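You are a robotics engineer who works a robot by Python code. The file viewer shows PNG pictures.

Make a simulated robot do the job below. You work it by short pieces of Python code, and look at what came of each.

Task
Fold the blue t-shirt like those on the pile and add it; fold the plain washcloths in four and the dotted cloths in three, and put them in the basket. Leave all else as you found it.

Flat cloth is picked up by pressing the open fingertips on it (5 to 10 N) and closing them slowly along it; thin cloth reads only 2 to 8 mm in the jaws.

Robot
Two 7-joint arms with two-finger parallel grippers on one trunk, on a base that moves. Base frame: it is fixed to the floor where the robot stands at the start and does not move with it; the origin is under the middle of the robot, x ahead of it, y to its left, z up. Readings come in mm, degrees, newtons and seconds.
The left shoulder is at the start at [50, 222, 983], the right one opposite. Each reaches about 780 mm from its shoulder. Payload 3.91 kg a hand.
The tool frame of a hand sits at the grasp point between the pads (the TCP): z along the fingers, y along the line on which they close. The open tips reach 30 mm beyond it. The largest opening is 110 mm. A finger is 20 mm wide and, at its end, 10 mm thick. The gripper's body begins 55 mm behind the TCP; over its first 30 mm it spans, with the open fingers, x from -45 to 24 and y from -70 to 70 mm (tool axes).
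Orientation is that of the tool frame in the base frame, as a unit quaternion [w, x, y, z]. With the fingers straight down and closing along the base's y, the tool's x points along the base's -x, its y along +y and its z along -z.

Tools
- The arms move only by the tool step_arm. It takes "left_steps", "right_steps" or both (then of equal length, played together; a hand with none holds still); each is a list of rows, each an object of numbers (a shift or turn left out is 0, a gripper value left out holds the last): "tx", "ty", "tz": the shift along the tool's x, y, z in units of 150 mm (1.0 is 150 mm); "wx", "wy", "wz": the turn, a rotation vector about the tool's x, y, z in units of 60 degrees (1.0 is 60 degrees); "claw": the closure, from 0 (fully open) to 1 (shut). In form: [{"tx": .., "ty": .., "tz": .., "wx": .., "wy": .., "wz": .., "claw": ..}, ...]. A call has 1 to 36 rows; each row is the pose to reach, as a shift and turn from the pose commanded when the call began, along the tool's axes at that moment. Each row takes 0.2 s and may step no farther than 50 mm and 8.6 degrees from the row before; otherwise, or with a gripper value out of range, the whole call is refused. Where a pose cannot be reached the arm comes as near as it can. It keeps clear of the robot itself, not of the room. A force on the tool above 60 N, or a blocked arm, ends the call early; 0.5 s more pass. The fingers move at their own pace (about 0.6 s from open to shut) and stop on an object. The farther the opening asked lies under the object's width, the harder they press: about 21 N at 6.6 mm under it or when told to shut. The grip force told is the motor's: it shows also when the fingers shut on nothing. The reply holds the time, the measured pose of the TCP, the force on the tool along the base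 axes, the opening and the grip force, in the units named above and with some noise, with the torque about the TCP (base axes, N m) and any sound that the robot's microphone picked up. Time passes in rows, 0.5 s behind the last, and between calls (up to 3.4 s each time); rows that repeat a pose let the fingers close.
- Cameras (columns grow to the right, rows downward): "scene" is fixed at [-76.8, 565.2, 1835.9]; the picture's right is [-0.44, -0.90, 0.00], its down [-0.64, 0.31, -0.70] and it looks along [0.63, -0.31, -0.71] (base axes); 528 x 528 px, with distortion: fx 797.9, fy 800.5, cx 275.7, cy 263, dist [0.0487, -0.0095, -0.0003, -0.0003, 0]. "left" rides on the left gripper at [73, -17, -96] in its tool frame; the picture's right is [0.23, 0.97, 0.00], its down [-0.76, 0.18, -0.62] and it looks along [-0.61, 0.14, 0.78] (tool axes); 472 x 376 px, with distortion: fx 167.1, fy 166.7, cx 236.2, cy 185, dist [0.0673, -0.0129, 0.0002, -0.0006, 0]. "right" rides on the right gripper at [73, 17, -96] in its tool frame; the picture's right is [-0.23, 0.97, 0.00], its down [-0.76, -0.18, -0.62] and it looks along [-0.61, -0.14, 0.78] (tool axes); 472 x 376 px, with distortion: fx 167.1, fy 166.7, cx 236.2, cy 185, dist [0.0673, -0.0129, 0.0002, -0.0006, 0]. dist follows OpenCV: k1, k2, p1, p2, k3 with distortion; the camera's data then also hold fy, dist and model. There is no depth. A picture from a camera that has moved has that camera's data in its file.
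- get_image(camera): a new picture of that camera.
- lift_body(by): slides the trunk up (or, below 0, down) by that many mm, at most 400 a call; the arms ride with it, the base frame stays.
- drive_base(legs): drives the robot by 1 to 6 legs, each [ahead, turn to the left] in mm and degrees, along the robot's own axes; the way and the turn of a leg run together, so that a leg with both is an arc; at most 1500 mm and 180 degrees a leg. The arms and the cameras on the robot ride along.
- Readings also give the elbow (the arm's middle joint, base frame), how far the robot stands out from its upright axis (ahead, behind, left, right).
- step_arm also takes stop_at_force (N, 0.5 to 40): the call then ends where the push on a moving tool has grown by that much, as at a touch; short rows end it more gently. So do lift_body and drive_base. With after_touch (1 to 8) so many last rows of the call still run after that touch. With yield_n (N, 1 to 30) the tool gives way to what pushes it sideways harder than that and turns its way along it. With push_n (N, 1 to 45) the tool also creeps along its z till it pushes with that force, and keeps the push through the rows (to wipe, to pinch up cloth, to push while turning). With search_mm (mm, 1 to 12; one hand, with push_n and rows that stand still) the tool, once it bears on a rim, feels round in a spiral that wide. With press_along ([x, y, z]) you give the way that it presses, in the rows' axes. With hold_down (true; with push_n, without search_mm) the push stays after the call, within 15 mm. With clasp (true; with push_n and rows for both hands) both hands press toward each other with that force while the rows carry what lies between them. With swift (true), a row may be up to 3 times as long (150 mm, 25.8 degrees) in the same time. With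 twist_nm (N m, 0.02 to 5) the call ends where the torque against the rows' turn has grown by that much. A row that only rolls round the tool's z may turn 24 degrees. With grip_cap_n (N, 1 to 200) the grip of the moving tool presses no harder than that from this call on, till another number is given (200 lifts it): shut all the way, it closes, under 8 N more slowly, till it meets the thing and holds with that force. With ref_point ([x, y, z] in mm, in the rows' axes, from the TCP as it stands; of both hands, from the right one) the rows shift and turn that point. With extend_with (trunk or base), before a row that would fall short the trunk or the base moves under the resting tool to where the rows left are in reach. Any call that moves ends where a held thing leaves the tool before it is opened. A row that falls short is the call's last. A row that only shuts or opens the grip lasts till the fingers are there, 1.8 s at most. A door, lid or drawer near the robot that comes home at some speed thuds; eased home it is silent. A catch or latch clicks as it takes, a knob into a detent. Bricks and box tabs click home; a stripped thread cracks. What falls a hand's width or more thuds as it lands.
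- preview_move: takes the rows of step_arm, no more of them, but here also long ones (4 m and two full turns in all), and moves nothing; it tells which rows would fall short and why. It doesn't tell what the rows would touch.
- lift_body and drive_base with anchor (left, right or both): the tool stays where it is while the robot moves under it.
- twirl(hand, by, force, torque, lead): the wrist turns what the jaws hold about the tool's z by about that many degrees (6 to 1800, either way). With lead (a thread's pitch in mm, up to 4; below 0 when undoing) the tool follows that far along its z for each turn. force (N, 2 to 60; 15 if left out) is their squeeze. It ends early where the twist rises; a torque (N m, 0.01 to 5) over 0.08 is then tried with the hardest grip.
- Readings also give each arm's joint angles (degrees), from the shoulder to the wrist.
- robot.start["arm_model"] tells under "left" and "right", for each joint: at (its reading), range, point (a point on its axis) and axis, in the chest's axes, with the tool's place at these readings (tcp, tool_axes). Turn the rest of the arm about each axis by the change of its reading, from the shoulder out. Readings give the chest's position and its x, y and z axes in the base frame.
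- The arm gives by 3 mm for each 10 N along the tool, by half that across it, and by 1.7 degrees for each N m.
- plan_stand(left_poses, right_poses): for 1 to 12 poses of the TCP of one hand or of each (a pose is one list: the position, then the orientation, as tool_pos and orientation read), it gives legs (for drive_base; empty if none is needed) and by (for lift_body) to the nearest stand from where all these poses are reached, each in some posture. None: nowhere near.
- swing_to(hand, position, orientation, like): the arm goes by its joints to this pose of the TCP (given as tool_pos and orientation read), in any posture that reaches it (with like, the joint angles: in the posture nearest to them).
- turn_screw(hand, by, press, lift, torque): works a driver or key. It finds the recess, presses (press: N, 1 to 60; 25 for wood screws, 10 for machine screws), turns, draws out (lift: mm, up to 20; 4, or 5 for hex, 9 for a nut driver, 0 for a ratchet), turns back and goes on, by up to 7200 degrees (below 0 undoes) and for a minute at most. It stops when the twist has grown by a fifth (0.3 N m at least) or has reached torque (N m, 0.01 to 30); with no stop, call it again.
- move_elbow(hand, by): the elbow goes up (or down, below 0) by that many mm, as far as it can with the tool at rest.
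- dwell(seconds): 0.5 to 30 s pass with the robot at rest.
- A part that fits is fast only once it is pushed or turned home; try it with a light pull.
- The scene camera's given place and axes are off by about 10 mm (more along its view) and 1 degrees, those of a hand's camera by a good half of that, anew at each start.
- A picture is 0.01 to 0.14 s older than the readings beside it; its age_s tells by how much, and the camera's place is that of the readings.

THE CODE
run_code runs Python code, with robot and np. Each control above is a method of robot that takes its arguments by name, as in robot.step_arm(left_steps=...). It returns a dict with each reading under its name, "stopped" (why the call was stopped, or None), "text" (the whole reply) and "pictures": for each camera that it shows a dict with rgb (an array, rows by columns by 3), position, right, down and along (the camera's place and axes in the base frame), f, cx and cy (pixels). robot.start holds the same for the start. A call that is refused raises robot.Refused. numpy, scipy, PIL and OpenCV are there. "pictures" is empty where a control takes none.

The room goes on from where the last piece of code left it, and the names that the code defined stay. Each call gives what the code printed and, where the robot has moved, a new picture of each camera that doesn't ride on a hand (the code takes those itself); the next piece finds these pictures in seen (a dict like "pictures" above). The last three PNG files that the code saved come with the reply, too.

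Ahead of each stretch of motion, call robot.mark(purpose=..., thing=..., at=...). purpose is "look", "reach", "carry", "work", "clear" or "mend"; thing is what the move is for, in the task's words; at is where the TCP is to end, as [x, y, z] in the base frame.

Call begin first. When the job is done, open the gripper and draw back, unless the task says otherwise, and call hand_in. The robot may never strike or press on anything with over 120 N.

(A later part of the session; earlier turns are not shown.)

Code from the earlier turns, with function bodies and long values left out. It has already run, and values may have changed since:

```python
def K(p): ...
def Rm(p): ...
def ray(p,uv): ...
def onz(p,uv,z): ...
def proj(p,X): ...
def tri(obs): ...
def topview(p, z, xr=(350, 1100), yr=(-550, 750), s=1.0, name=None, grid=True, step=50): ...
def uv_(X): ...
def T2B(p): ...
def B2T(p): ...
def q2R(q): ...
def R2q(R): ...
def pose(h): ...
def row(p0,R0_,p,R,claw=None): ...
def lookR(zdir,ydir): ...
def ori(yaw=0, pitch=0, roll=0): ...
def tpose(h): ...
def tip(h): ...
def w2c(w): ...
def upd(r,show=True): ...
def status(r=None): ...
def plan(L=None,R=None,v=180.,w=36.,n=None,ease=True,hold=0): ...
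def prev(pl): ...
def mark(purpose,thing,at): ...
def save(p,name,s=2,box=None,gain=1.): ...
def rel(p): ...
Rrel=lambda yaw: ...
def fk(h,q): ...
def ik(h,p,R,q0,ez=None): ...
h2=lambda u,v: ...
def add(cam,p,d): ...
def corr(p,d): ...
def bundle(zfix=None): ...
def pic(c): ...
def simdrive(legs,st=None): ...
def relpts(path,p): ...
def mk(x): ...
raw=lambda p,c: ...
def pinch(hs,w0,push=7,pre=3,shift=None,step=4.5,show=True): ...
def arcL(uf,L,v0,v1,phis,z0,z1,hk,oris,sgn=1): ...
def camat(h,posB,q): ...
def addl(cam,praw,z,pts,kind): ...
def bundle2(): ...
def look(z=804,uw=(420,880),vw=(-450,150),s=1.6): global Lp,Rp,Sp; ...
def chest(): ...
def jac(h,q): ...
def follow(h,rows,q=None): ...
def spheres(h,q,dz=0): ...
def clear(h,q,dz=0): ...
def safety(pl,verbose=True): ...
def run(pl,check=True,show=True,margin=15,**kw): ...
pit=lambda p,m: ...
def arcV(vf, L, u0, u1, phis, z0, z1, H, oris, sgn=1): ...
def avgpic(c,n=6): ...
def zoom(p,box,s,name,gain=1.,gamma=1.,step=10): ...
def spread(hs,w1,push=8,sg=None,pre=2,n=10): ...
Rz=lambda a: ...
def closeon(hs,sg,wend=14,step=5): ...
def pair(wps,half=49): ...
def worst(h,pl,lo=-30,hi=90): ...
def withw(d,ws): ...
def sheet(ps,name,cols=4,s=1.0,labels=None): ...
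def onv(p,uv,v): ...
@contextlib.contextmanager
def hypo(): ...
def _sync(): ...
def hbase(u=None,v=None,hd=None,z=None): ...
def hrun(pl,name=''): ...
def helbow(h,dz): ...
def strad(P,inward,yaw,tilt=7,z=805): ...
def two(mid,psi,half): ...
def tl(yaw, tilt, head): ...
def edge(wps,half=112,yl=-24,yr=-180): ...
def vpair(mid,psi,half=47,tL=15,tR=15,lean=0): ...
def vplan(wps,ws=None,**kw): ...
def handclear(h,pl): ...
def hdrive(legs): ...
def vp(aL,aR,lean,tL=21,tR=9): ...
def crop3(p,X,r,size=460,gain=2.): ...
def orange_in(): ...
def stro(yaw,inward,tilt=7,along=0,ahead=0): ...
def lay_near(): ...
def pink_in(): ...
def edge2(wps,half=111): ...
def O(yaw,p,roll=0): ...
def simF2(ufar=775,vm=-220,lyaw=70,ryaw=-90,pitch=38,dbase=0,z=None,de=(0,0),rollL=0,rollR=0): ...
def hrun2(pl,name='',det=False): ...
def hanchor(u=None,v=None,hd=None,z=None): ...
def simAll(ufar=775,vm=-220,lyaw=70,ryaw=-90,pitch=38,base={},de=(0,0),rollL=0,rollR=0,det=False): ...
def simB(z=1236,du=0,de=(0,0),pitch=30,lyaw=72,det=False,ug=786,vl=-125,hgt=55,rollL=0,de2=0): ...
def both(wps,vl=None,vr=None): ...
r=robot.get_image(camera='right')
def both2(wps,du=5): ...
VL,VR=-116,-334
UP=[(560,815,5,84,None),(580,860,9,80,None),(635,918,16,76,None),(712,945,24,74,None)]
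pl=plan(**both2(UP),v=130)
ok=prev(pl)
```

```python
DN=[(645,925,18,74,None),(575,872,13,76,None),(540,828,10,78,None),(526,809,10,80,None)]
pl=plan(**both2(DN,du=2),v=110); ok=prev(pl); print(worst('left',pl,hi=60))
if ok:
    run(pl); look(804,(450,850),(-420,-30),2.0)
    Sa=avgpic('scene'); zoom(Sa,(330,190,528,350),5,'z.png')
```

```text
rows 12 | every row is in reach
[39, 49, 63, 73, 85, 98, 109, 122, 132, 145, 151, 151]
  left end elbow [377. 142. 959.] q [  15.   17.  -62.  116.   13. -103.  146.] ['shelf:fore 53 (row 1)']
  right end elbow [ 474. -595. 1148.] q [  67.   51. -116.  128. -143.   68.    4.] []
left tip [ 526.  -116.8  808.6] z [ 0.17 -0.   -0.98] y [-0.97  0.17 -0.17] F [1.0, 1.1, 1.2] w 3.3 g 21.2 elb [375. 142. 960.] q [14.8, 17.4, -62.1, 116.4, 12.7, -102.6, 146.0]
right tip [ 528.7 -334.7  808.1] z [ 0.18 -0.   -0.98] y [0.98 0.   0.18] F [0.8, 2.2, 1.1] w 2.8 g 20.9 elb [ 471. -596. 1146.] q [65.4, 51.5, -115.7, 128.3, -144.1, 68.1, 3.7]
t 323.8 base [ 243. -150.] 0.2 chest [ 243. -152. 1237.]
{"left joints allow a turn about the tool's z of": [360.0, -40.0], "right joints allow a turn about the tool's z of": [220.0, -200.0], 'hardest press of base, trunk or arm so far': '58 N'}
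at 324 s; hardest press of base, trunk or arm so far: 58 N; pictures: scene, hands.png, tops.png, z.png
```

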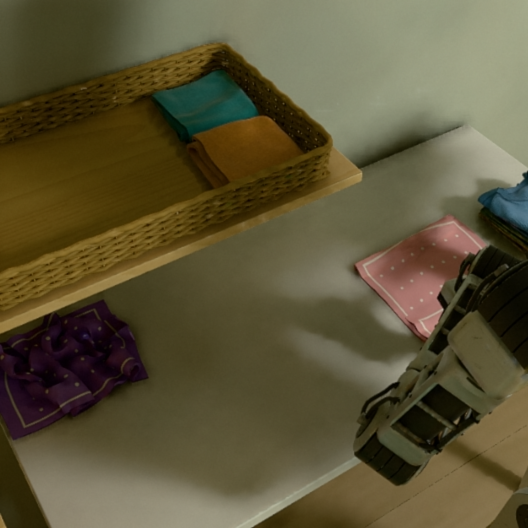

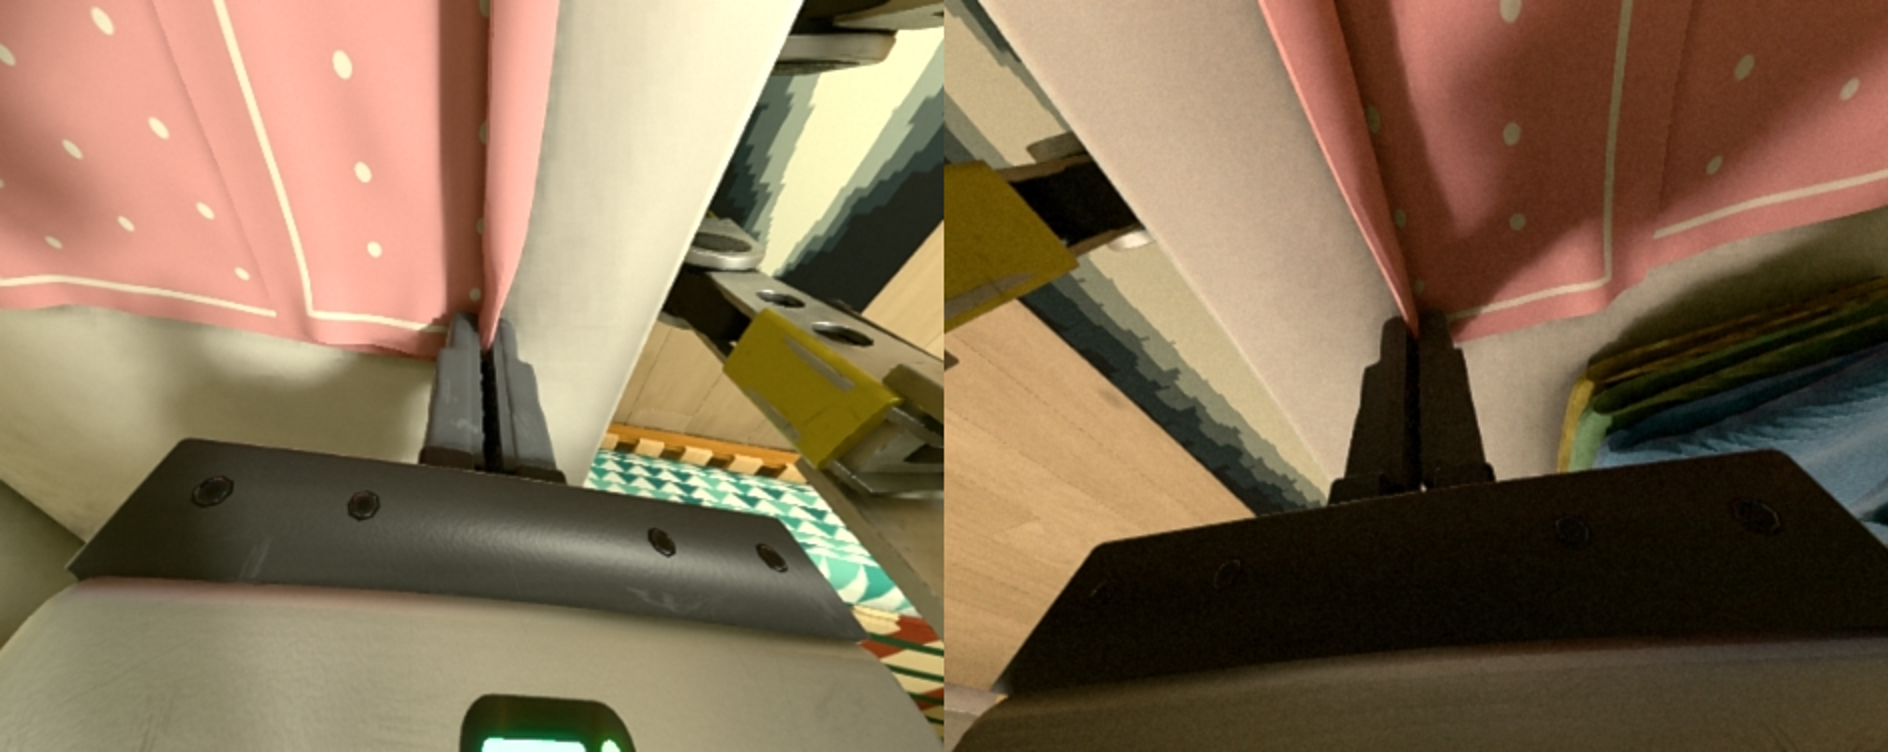

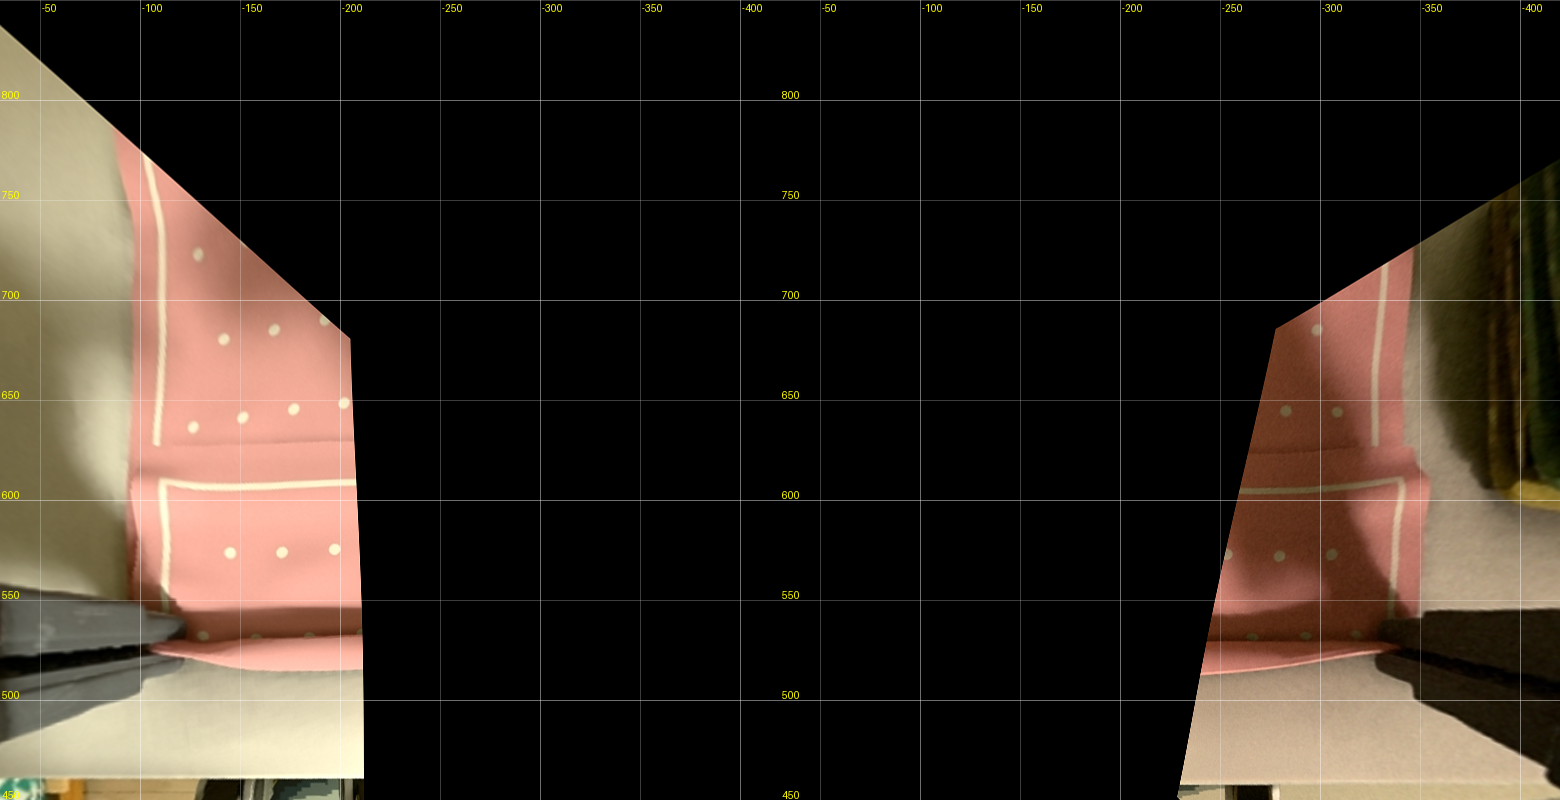

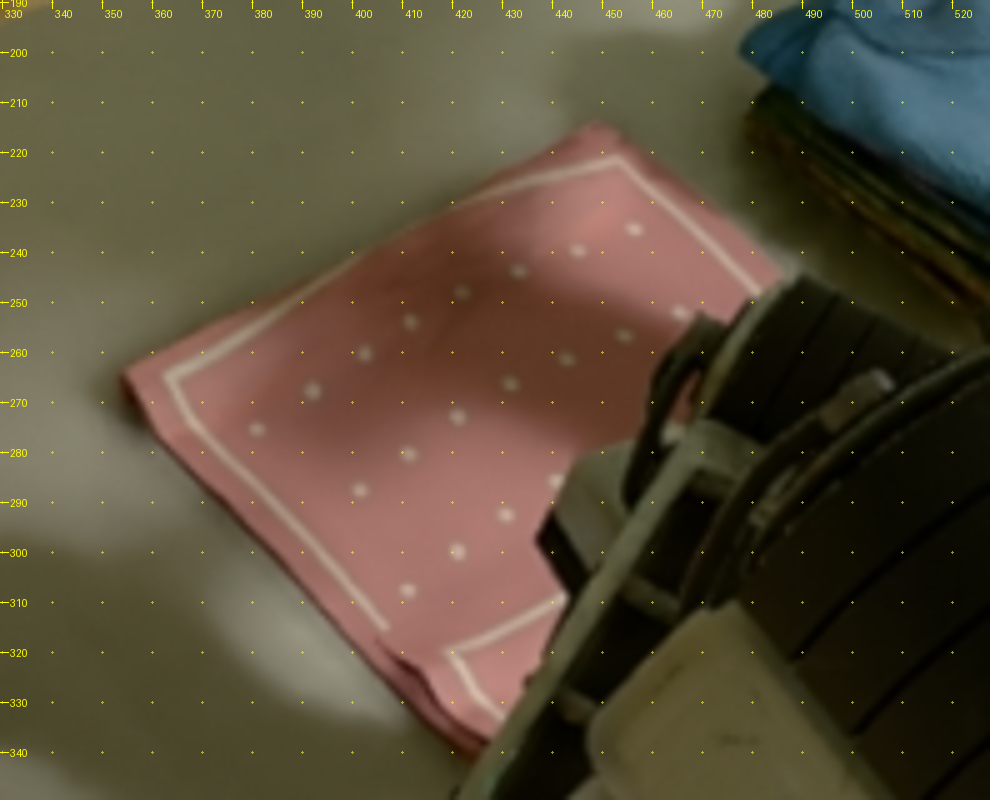

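```python
for nm,uv in(('FL',(353.8,264)),('FR',(448.5,213.5)),('bFL',(363,265)),('bFR',(453.5,221.5)),('flapb',(419,320)),('dot',(381,275.5))): print(nm,onz(Sa,uv,804))
W=[(513,809,10,80,28),(505,822,9,80,36),(530,848,6,80,40),(640,848,0,80,44),(700,838,0,80,44)]
pl=plan(**both2(W,du=2),v=130); ok=prev(pl); print(worst('left',pl,hi=40))
if ok:
    mark('reach','pink dotted cloth',(748,-226,803))
    run(pl); look(804,(450,850),(-420,-30),2.0)
```

```text
FL [ 771.30595327 -106.05977307  804.        ]
FR [ 783.12204741 -340.86176597  804.        ]
bFL [ 760.41000682 -118.53455479  804.        ]
bFR [ 760.79752292 -333.6868428   804.        ]
flapb [ 606.27744028 -119.63916106  804.        ]
dot [ 722.41837552 -129.73101472  804.        ]
rows 11 | every row is in reach
[171, 178, 155, 131, 107, 82, 64, 41, 31, 20, 21]
  left end elbow [ 492.   80. 1015.] q [  39.    5.  -47.   77.   31. -102.  125.] ['shelf:fore 37 (row 11)']
  right end elbow [ 535. -538. 1175.] q [  77.   37. -105.   88. -101.   67.  -35.] []
left tip [ 700.4 -116.9  838.4] z [ 0. -0. -1.] y [-0.98  0.18 -0.  ] F [-0.2, 0.8, 0.7] w 43.9 g 0.0 elb [ 492.   79. 1014.] q [39.4, 4.6, -47.2, 77.6, 31.2, -102.0, 125.2]
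right tip [ 702.5 -333.9  836.7] z [-0. -0. -1.] y [ 1. -0. -0.] F [-1.0, 2.0, -0.1] w 44.5 g 0.1 elb [ 535. -537. 1172.] q [76.2, 36.9, -104.4, 87.9, -101.0, 67.5, -35.3]
t 326.4 base [ 242. -150.] 0.2 chest [ 243. -152. 1236.]
{"left joints allow a turn about the tool's z of": [320.0, -70.0], "right joints allow a turn about the tool's z of": [210.0, -130.0], 'hardest press of base, trunk or arm so far': '58 N'}
at 326 s; hardest press of base, trunk or arm so far: 58 N; pictures: scene, hands.png, tops.png
```

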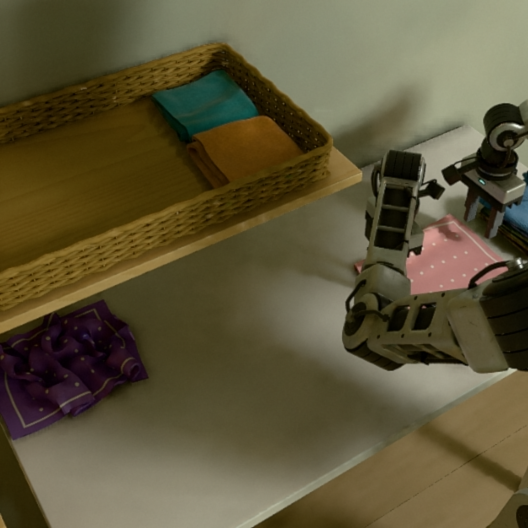

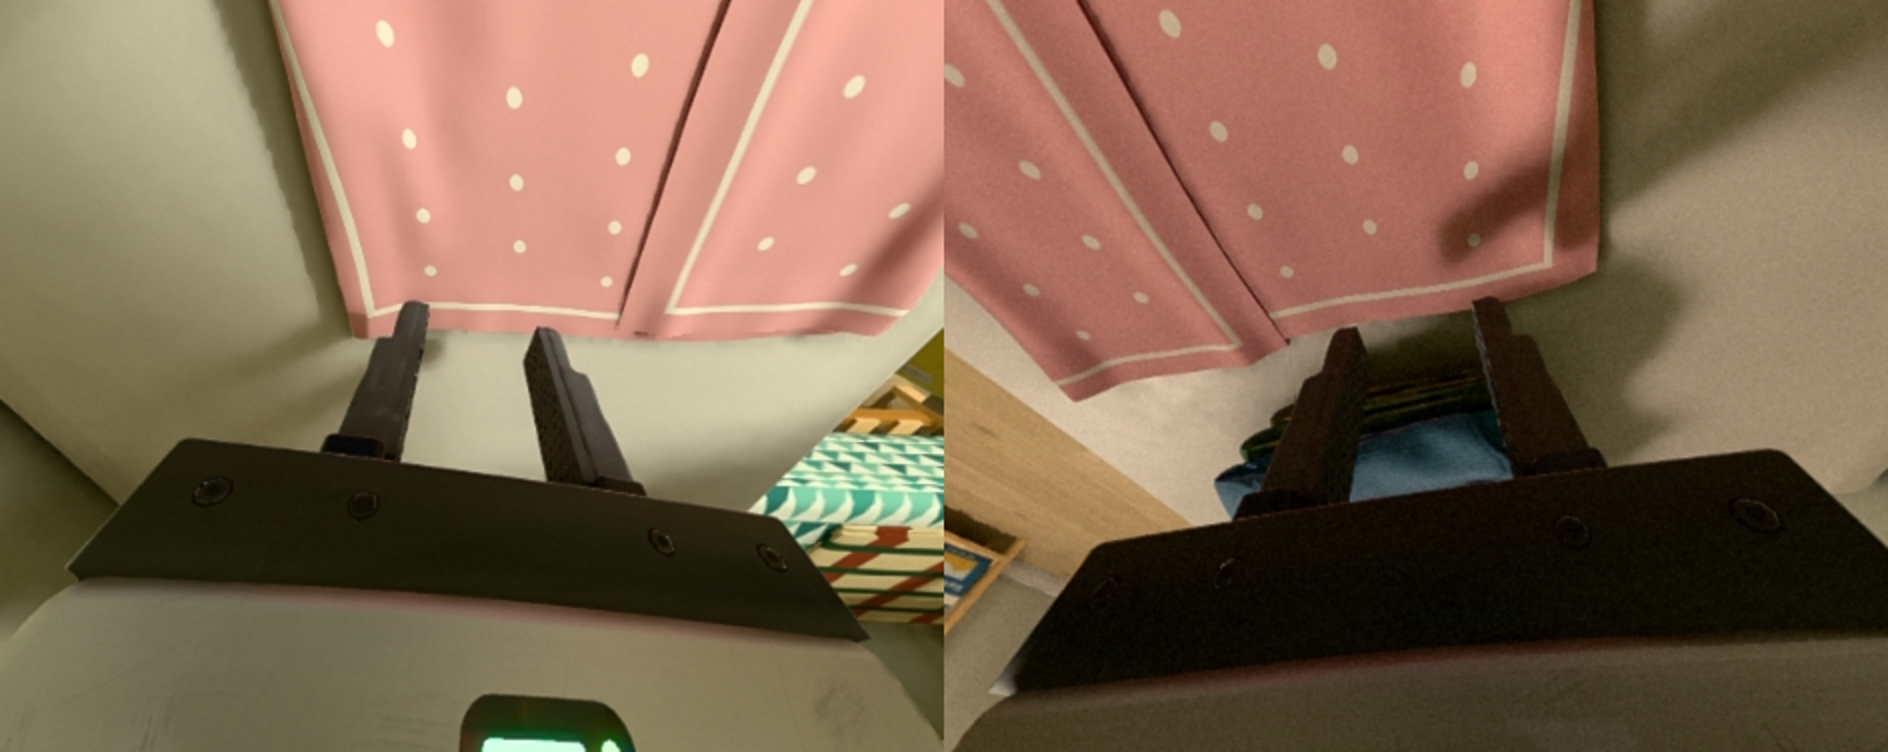

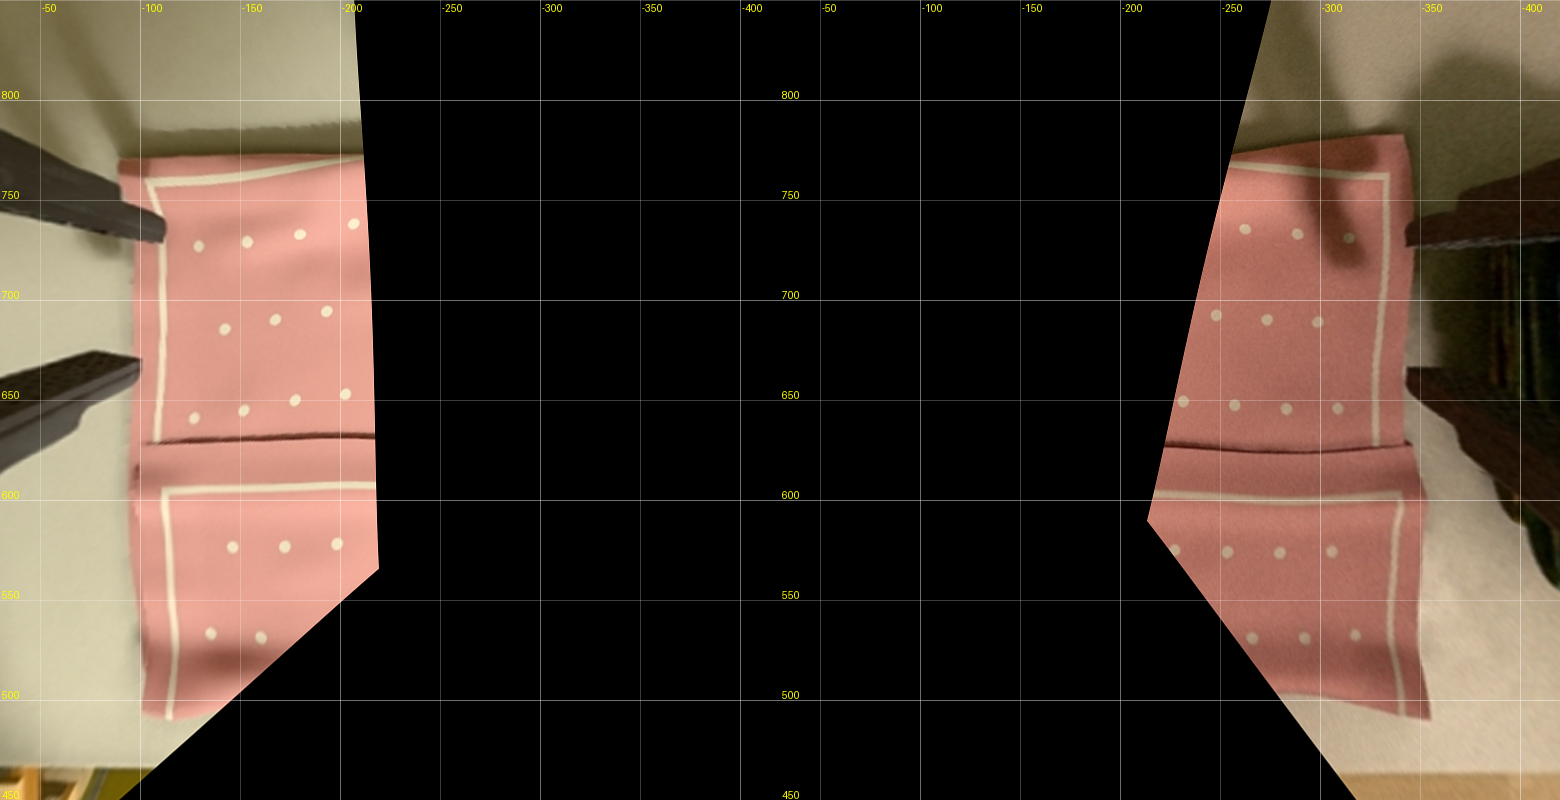

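```python
pl=plan(L=[((745,-115,826),O(84,0),42),((751,-115,802),O(86,0),42)],R=[((745,-327,826),O(-90,0),44),((750,-325,802),O(-90,0),44)],v=70)
ok=prev(pl); print(worst('left',pl,hi=30))
if ok:
    run(pl,margin=12,show=True)
    look(804,(600,850),(-420,-30),2.0)
```

```text
rows 7 | every row is in reach
[19, 17, 13, 14, 14, 20, 24]
  left end elbow [ 514.   49. 1037.] q [ 45.  -1. -46.  55.  30. -90. 123.] ['shelf:fore 28 (row 3)', 'basketfront:fore 65 (row 4)']
  right end elbow [ 553. -493. 1148.] q [  72.   27. -103.   68.  -98.   65.  -45.] []
left tip [ 751.1 -114.5  802.2] z [-0.    0.01 -1.  ] y [-1.    0.07  0.  ] F [-0.8, 1.9, 0.4] w 43.9 g 0.0 elb [ 514.   47. 1037.] q [45.4, -1.7, -45.3, 54.2, 29.3, -90.8, 122.1]
right tip [ 749.6 -324.7  802.3] z [ 0.  0. -1.] y [ 1. -0.  0.] F [-0.1, 1.5, -0.3] w 44.5 g 0.0 elb [ 552. -494. 1147.] q [72.0, 27.6, -102.8, 68.7, -98.0, 64.7, -45.2]
t 328.3 base [ 243. -150.] 0.2 chest [ 243. -152. 1236.]
{"left joints allow a turn about the tool's z of": [310.0, -70.0], "right joints allow a turn about the tool's z of": [220.0, -120.0], 'hardest press of base, trunk or arm so far': '58 N'}
at 328 s; hardest press of base, trunk or arm so far: 58 N; pictures: scene, hands.png, tops.png
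```

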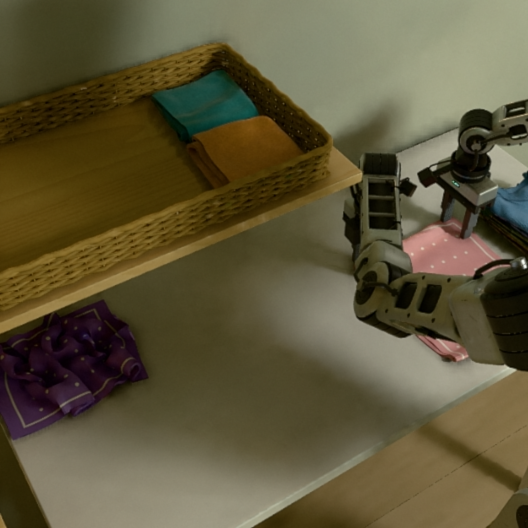

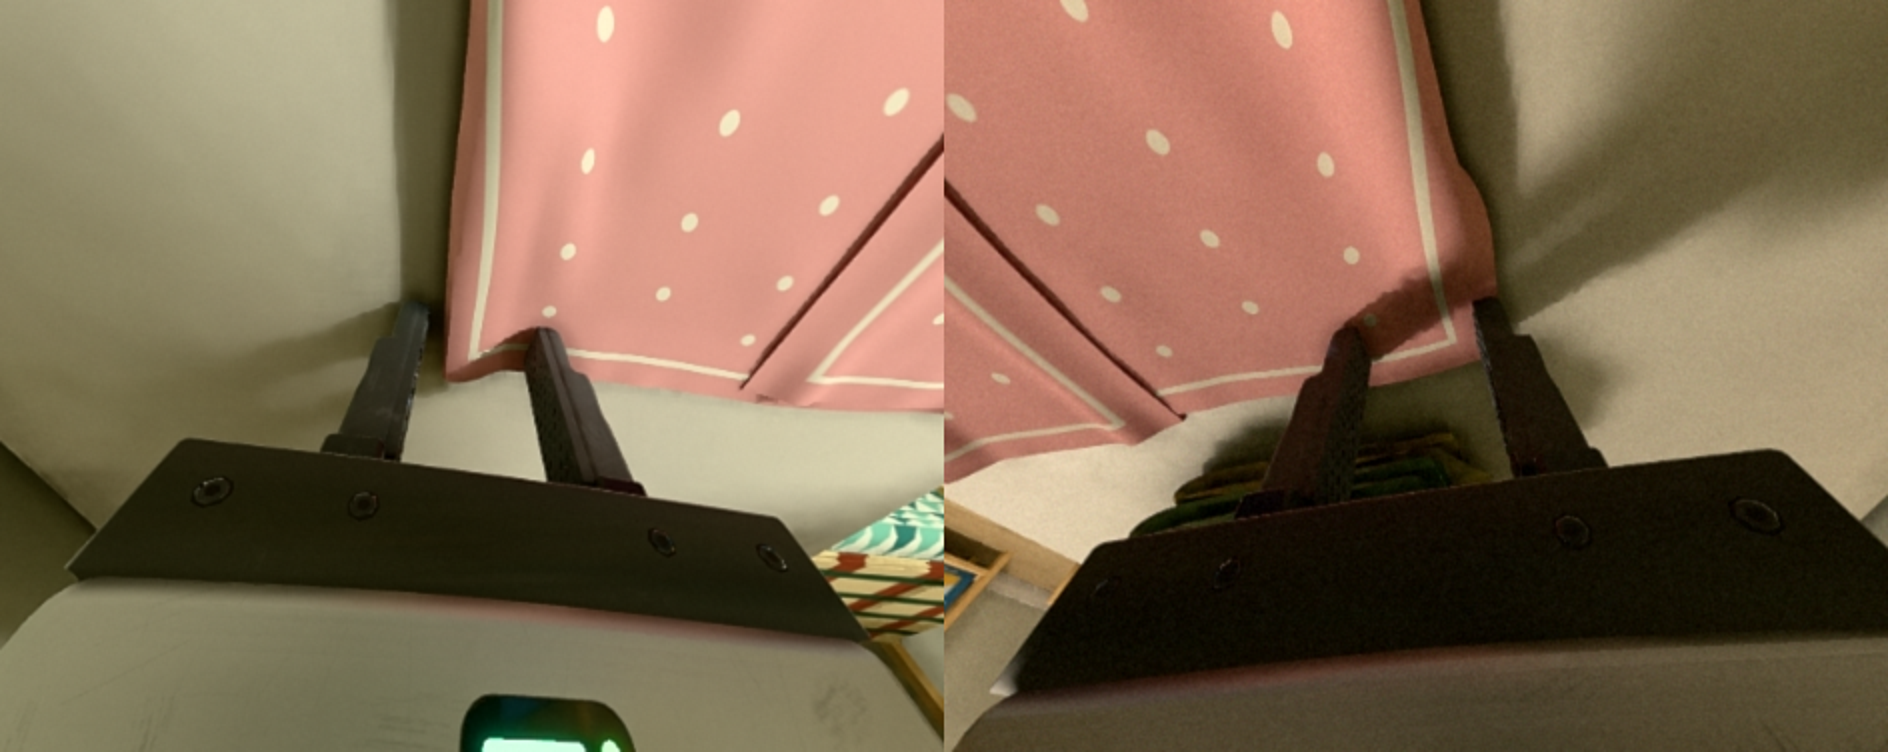

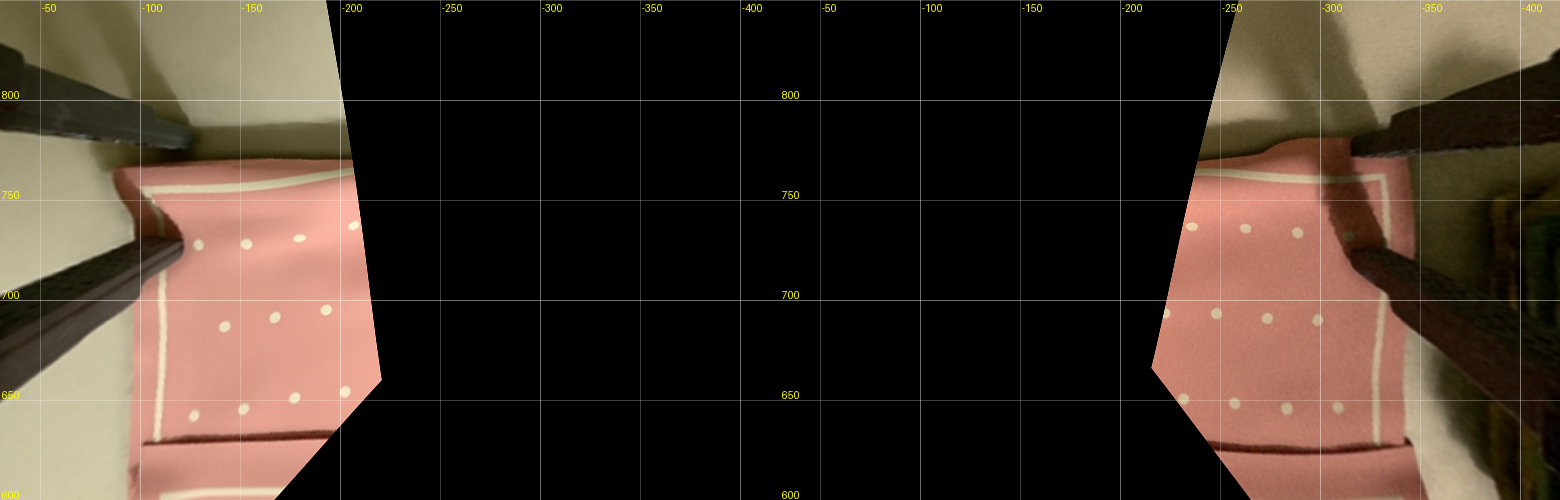

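```python
pinch(['left','right'],44,push=7,pre=2)
look(804,(480,850),(-420,-30),2.0)
```

```text
left tip [ 750.8 -114.9  800.7] z [-0.  0. -1.] y [-1.    0.07  0.  ] F [1.0, 0.4, 5.5] w 6.8 g 16.8 elb [ 514.   46. 1037.] q [45.2, -1.9, -45.1, 53.8, 29.2, -90.3, 121.9]
right tip [ 750.2 -324.6  801.7] z [ 0. -0. -1.] y [ 1. -0.  0.] F [1.3, -0.4, 7.0] w 3.1 g 21.5 elb [ 552. -493. 1147.] q [71.8, 27.2, -102.7, 68.1, -98.1, 64.7, -45.3]
t 331.5 base [ 243. -150.] 0.2 chest [ 242. -152. 1236.]
{"left joints allow a turn about the tool's z of": [310.0, -70.0], "right joints allow a turn about the tool's z of": [220.0, -120.0], 'hardest press of base, trunk or arm so far': '58 N'}
at 331 s; hardest press of base, trunk or arm so far: 58 N; pictures: scene, hands.png, tops.png
```

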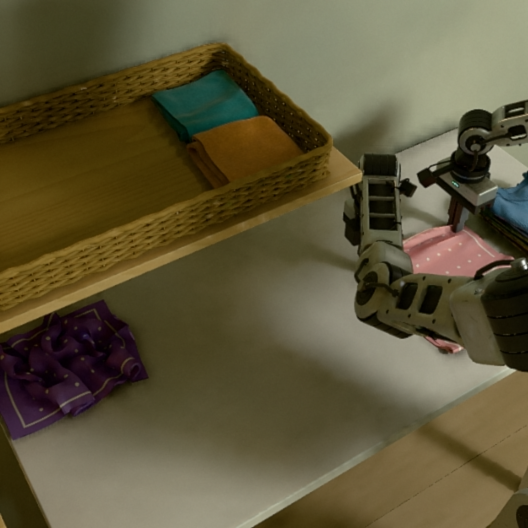

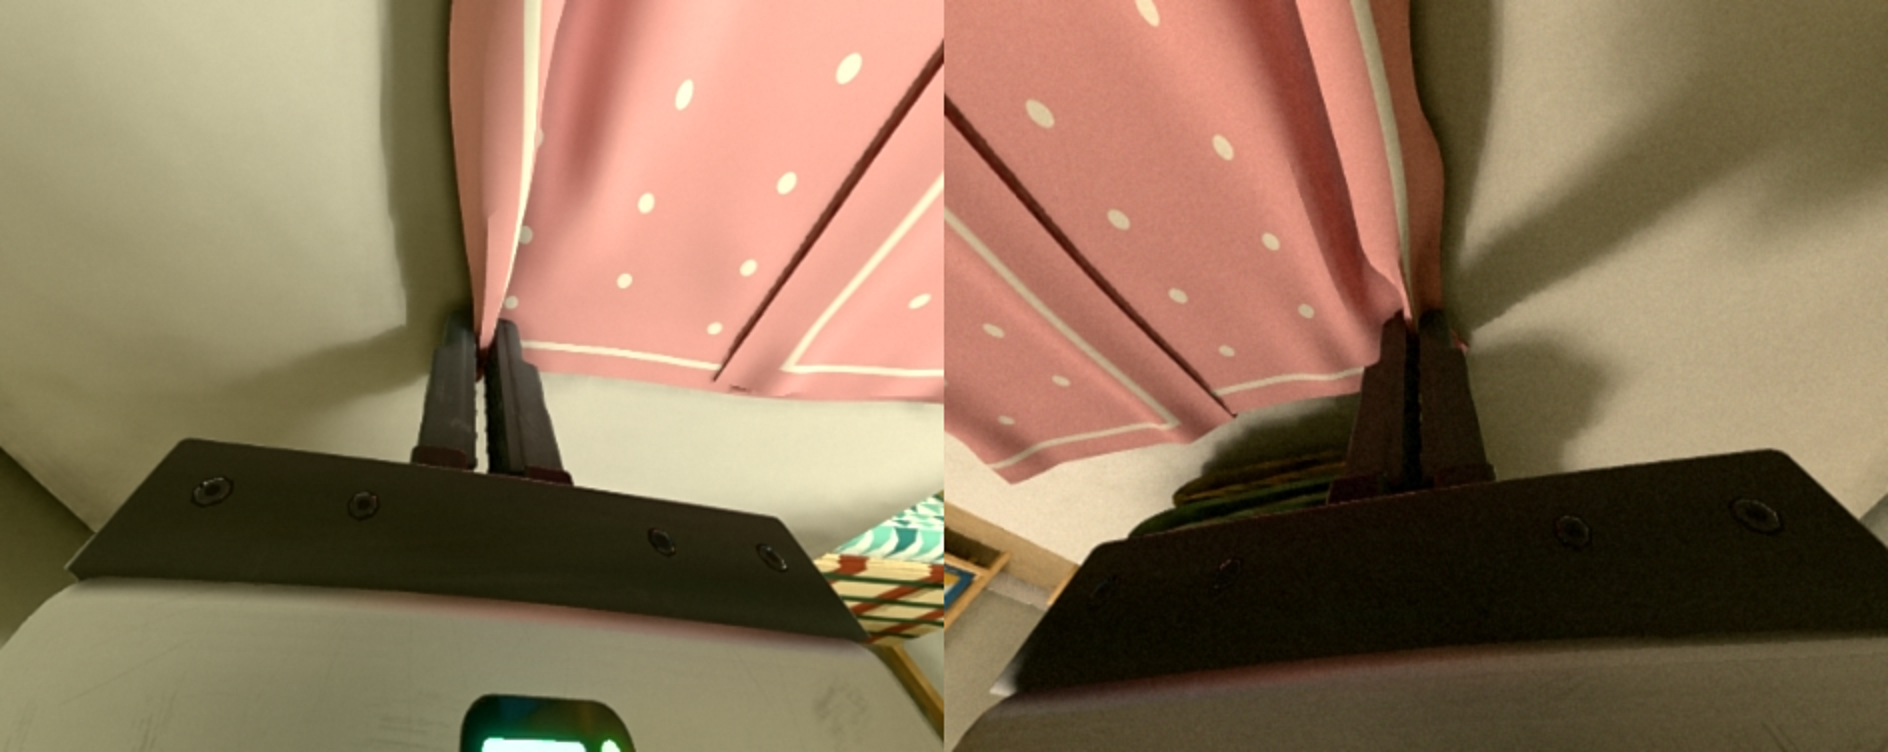

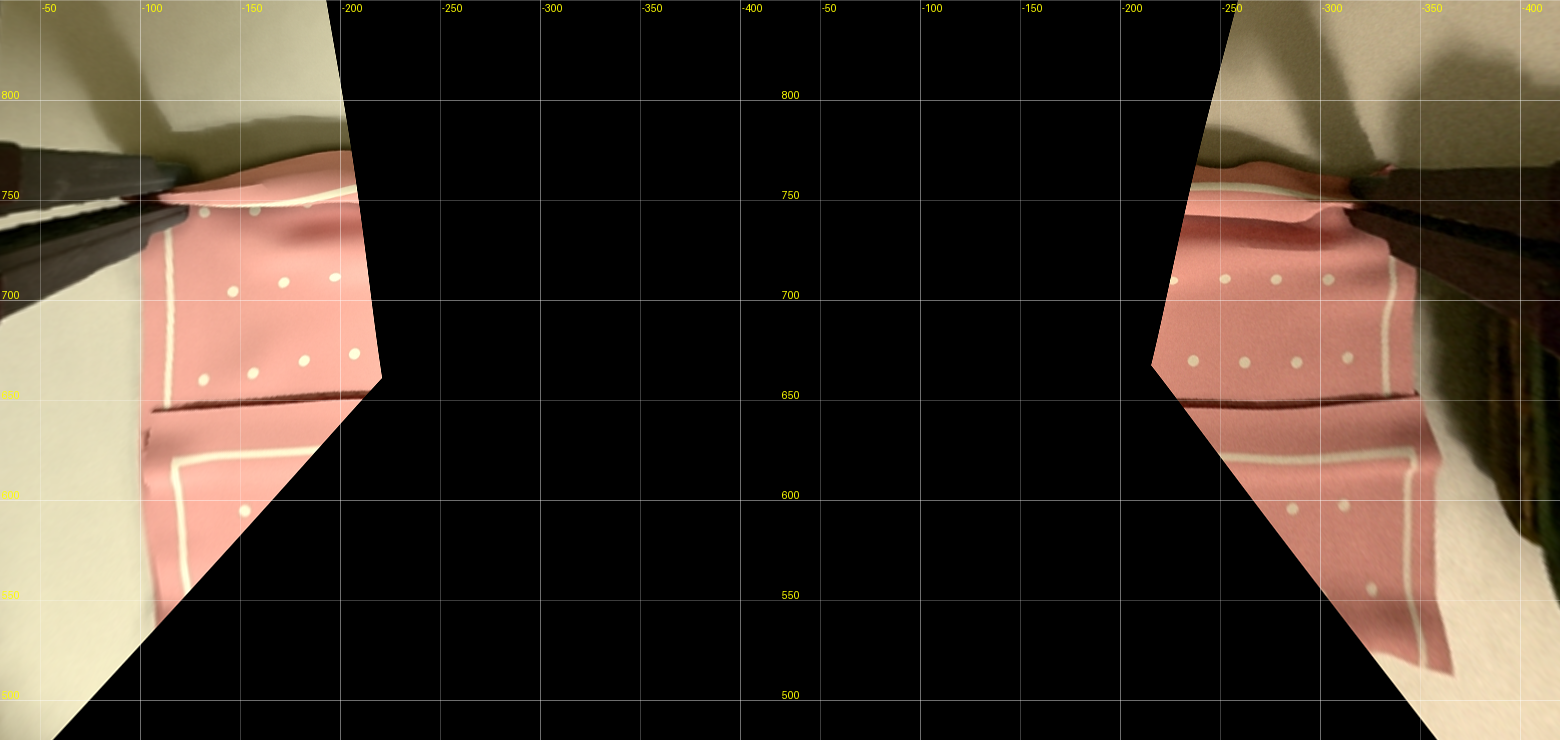

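```python
W=[(738,824,8,0,84),(702,858,19,1,80),(655,868,27,2,78),(612,846,30,3,76),(586,817,30,4,76)]
pl=plan(L=[((u,-115-dv,z),O(ly,p)) for u,z,p,dv,ly in W],R=[((u+1,-326-dv,z),O(-90,p)) for u,z,p,dv,ly in W],v=100,w=22)
ok=prev(pl); print(worst('left',pl,hi=30))
if ok:
    mark('work','pink dotted cloth',(586,-224,817))
    run(pl,margin=12)
    look(806,(450,750),(-420,-30),2.2)
```

```text
rows 13 | right hand would fall short: row 13 (row 13: joint 3, 5 at its end (1 is at the shoulder); short by 9.0 mm and 1.0 degrees; another posture of the arm reaches the last pose; with extend_with the robot looks for a place from which the rows are in reach)
[26, 28, 33, 34, 46, 62, 81, 104, 125, 142, 158, 173, 181]
at 331 s; hardest press of base, trunk or arm so far: 58 N; pictures: scene
```

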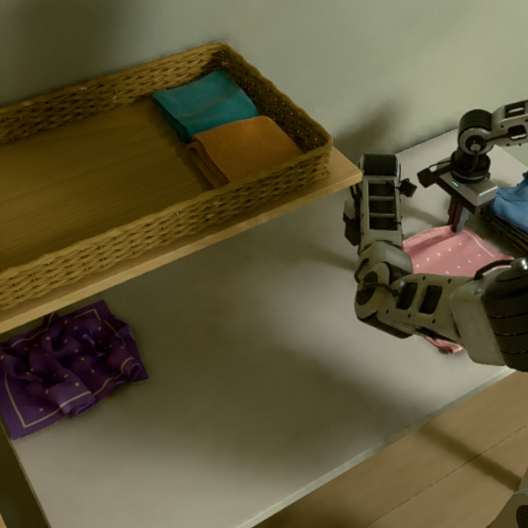

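```python
def F2(pr,roll,rel=False):
    W=[(738,824,8,0,84),(702,858,19,1,80),(655,868,27,2,78),(612,846,30,3,76),(586,816,30,4,76)]
    L=[((u,-115-dv,z),O(ly,p)) for u,z,p,dv,ly in W];R=[((u+1,-326-dv,z),O(-90,p*pr/30,roll*p/30)) for u,z,p,dv,ly in W]
    if rel:
        L+=[((545,-119,832),O(76,pr-12))];R+=[((545,-330,832),O(-90,pr-12,roll))]
    return plan(L=L,R=R,v=100,w=22)
for pr,roll in((26,0),(23,0),(28,-8),(30,-10),(26,8)):
    print(pr,roll); prev(F2(pr,roll,True))
```

```text
26 0
rows 16 | every row is in reach
23 0
rows 17 | every row is in reach
28 -8
rows 16 | every row is in reach
30 -10
rows 16 | every row is in reach
26 8
rows 16 | every row is in reach
at 331 s; hardest press of base, trunk or arm so far: 58 N; pictures: scene
```

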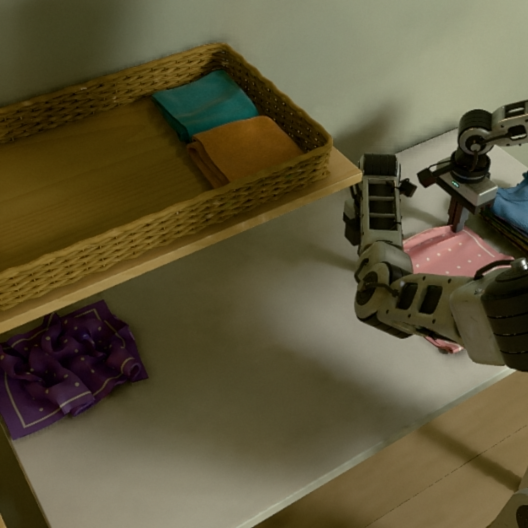

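```python
pl=F2(26,0); ok=prev(pl)
if ok:
    mark('work','pink dotted cloth',(586,-224,816))
    run(pl,margin=12)
    look(806,(450,750),(-420,-30),2.2)
```

```text
rows 13 | every row is in reach
  left end elbow [383. 151. 964.] q [ 17.  19. -68. 115.  -5. -92. 145.] ['shelf:fore 44 (row 1)', 'table:hand 62 (row 13)']
  right end elbow [ 475. -589. 1139.] q [  64.   50. -116.  126. -161.   69.   10.] ['table:hand 67 (row 13)']
left tip [ 585.9 -119.1  812.6] z [ 0.5   0.01 -0.87] y [-0.84  0.24 -0.48] F [0.9, 0.4, 0.1] w 2.8 g 8.2 elb [381. 150. 963.] q [16.4, 19.0, -67.9, 114.1, -5.7, -91.7, 145.0]
right tip [ 585.7 -330.2  812.2] z [ 0.43  0.   -0.9 ] y [0.9  0.01 0.43] F [2.0, 1.0, 1.4] w 3.0 g 21.1 elb [ 473. -590. 1135.] q [62.7, 49.9, -114.6, 125.7, -161.7, 69.3, 9.4]
t 334.6 base [ 243. -150.] 0.2 chest [ 243. -152. 1236.]
{"left joints allow a turn about the tool's z of": [360.0, -40.0], "right joints allow a turn about the tool's z of": [180.0, -210.0], 'hardest press of base, trunk or arm so far': '58 N'}
at 335 s; hardest press of base, trunk or arm so far: 58 N; pictures: scene, hands.png, tops.png
```

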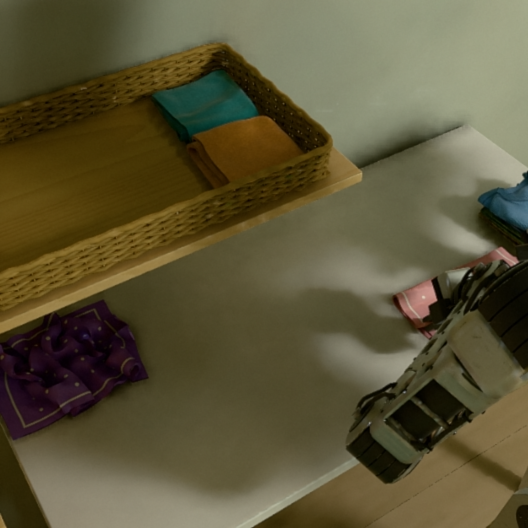

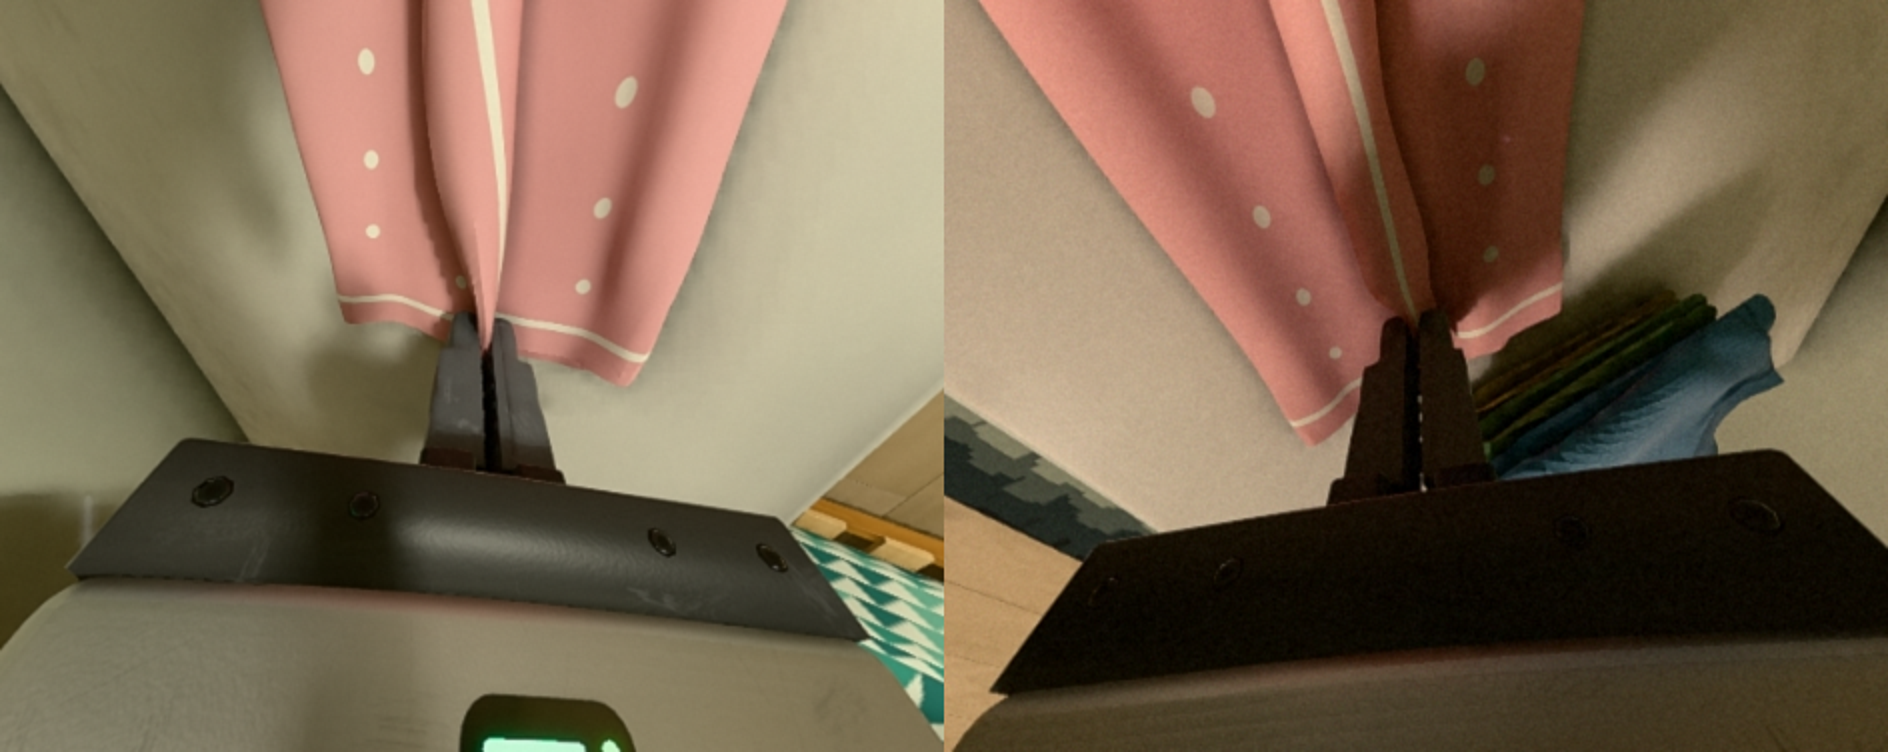

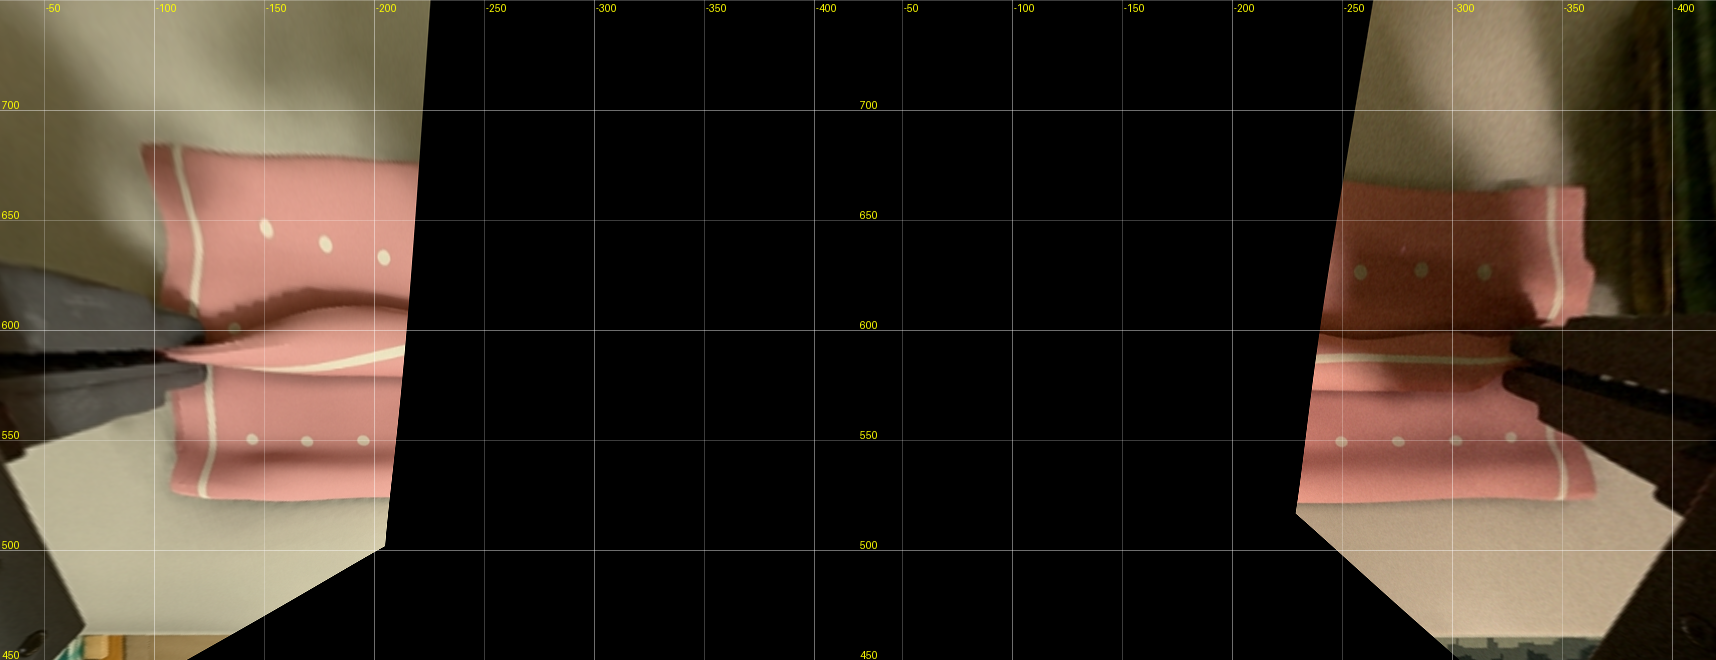

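```python
L=[((579,-121,814),O(76,30),None),((568,-121,821),O(76,27),24),((548,-121,826),O(77,19),30),((528,-122,834),O(78,10),38),((531,-123,848),O(80,7),40)]
R=[((579,-332,814),O(-90,25),None),((568,-332,821),O(-90,22),24),((548,-333,826),O(-90,15),30),((528,-335,834),O(-90,9),38),((531,-338,848),O(-90,7),40)]
pl=plan(L=L,R=R,v=60,w=22); ok=prev(pl)
if ok:
    mark('clear','pink dotted cloth',(531,-230,848))
    run(pl)
    look(808,(450,750),(-420,-30),2.2)
```

```text
rows 8 | every row is in reach
  left end elbow [386. 117. 957.] q [  16.   12.  -57.  119.   16. -113.  143.] ['table:hand 59 (row 1)']
  right end elbow [ 470. -605. 1169.] q [  71.   54. -112.  132. -132.   71.   -1.] ['table:hand 65 (row 1)']
left tip [ 530.8 -123.2  847.9] z [ 0.12 -0.   -0.99] y [-0.98  0.17 -0.12] F [0.2, 1.2, -0.5] w 40.8 g 0.0 elb [386. 117. 956.] q [16.4, 12.2, -56.6, 118.9, 16.1, -112.9, 142.6]
right tip [ 530.7 -338.2  848. ] z [ 0.12  0.   -0.99] y [ 0.99 -0.    0.12] F [-0.8, 1.9, -1.2] w 41.1 g 0.1 elb [ 470. -606. 1169.] q [71.9, 54.5, -112.8, 132.7, -132.4, 71.0, -1.0]
t 336.9 base [ 243. -150.] 0.2 chest [ 243. -152. 1235.]
{"left joints allow a turn about the tool's z of": [360.0, -40.0], "right joints allow a turn about the tool's z of": [230.0, -190.0], 'hardest press of base, trunk or arm so far': '58 N'}
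at 337 s; hardest press of base, trunk or arm so far: 58 N; pictures: scene, hands.png, tops.png
```

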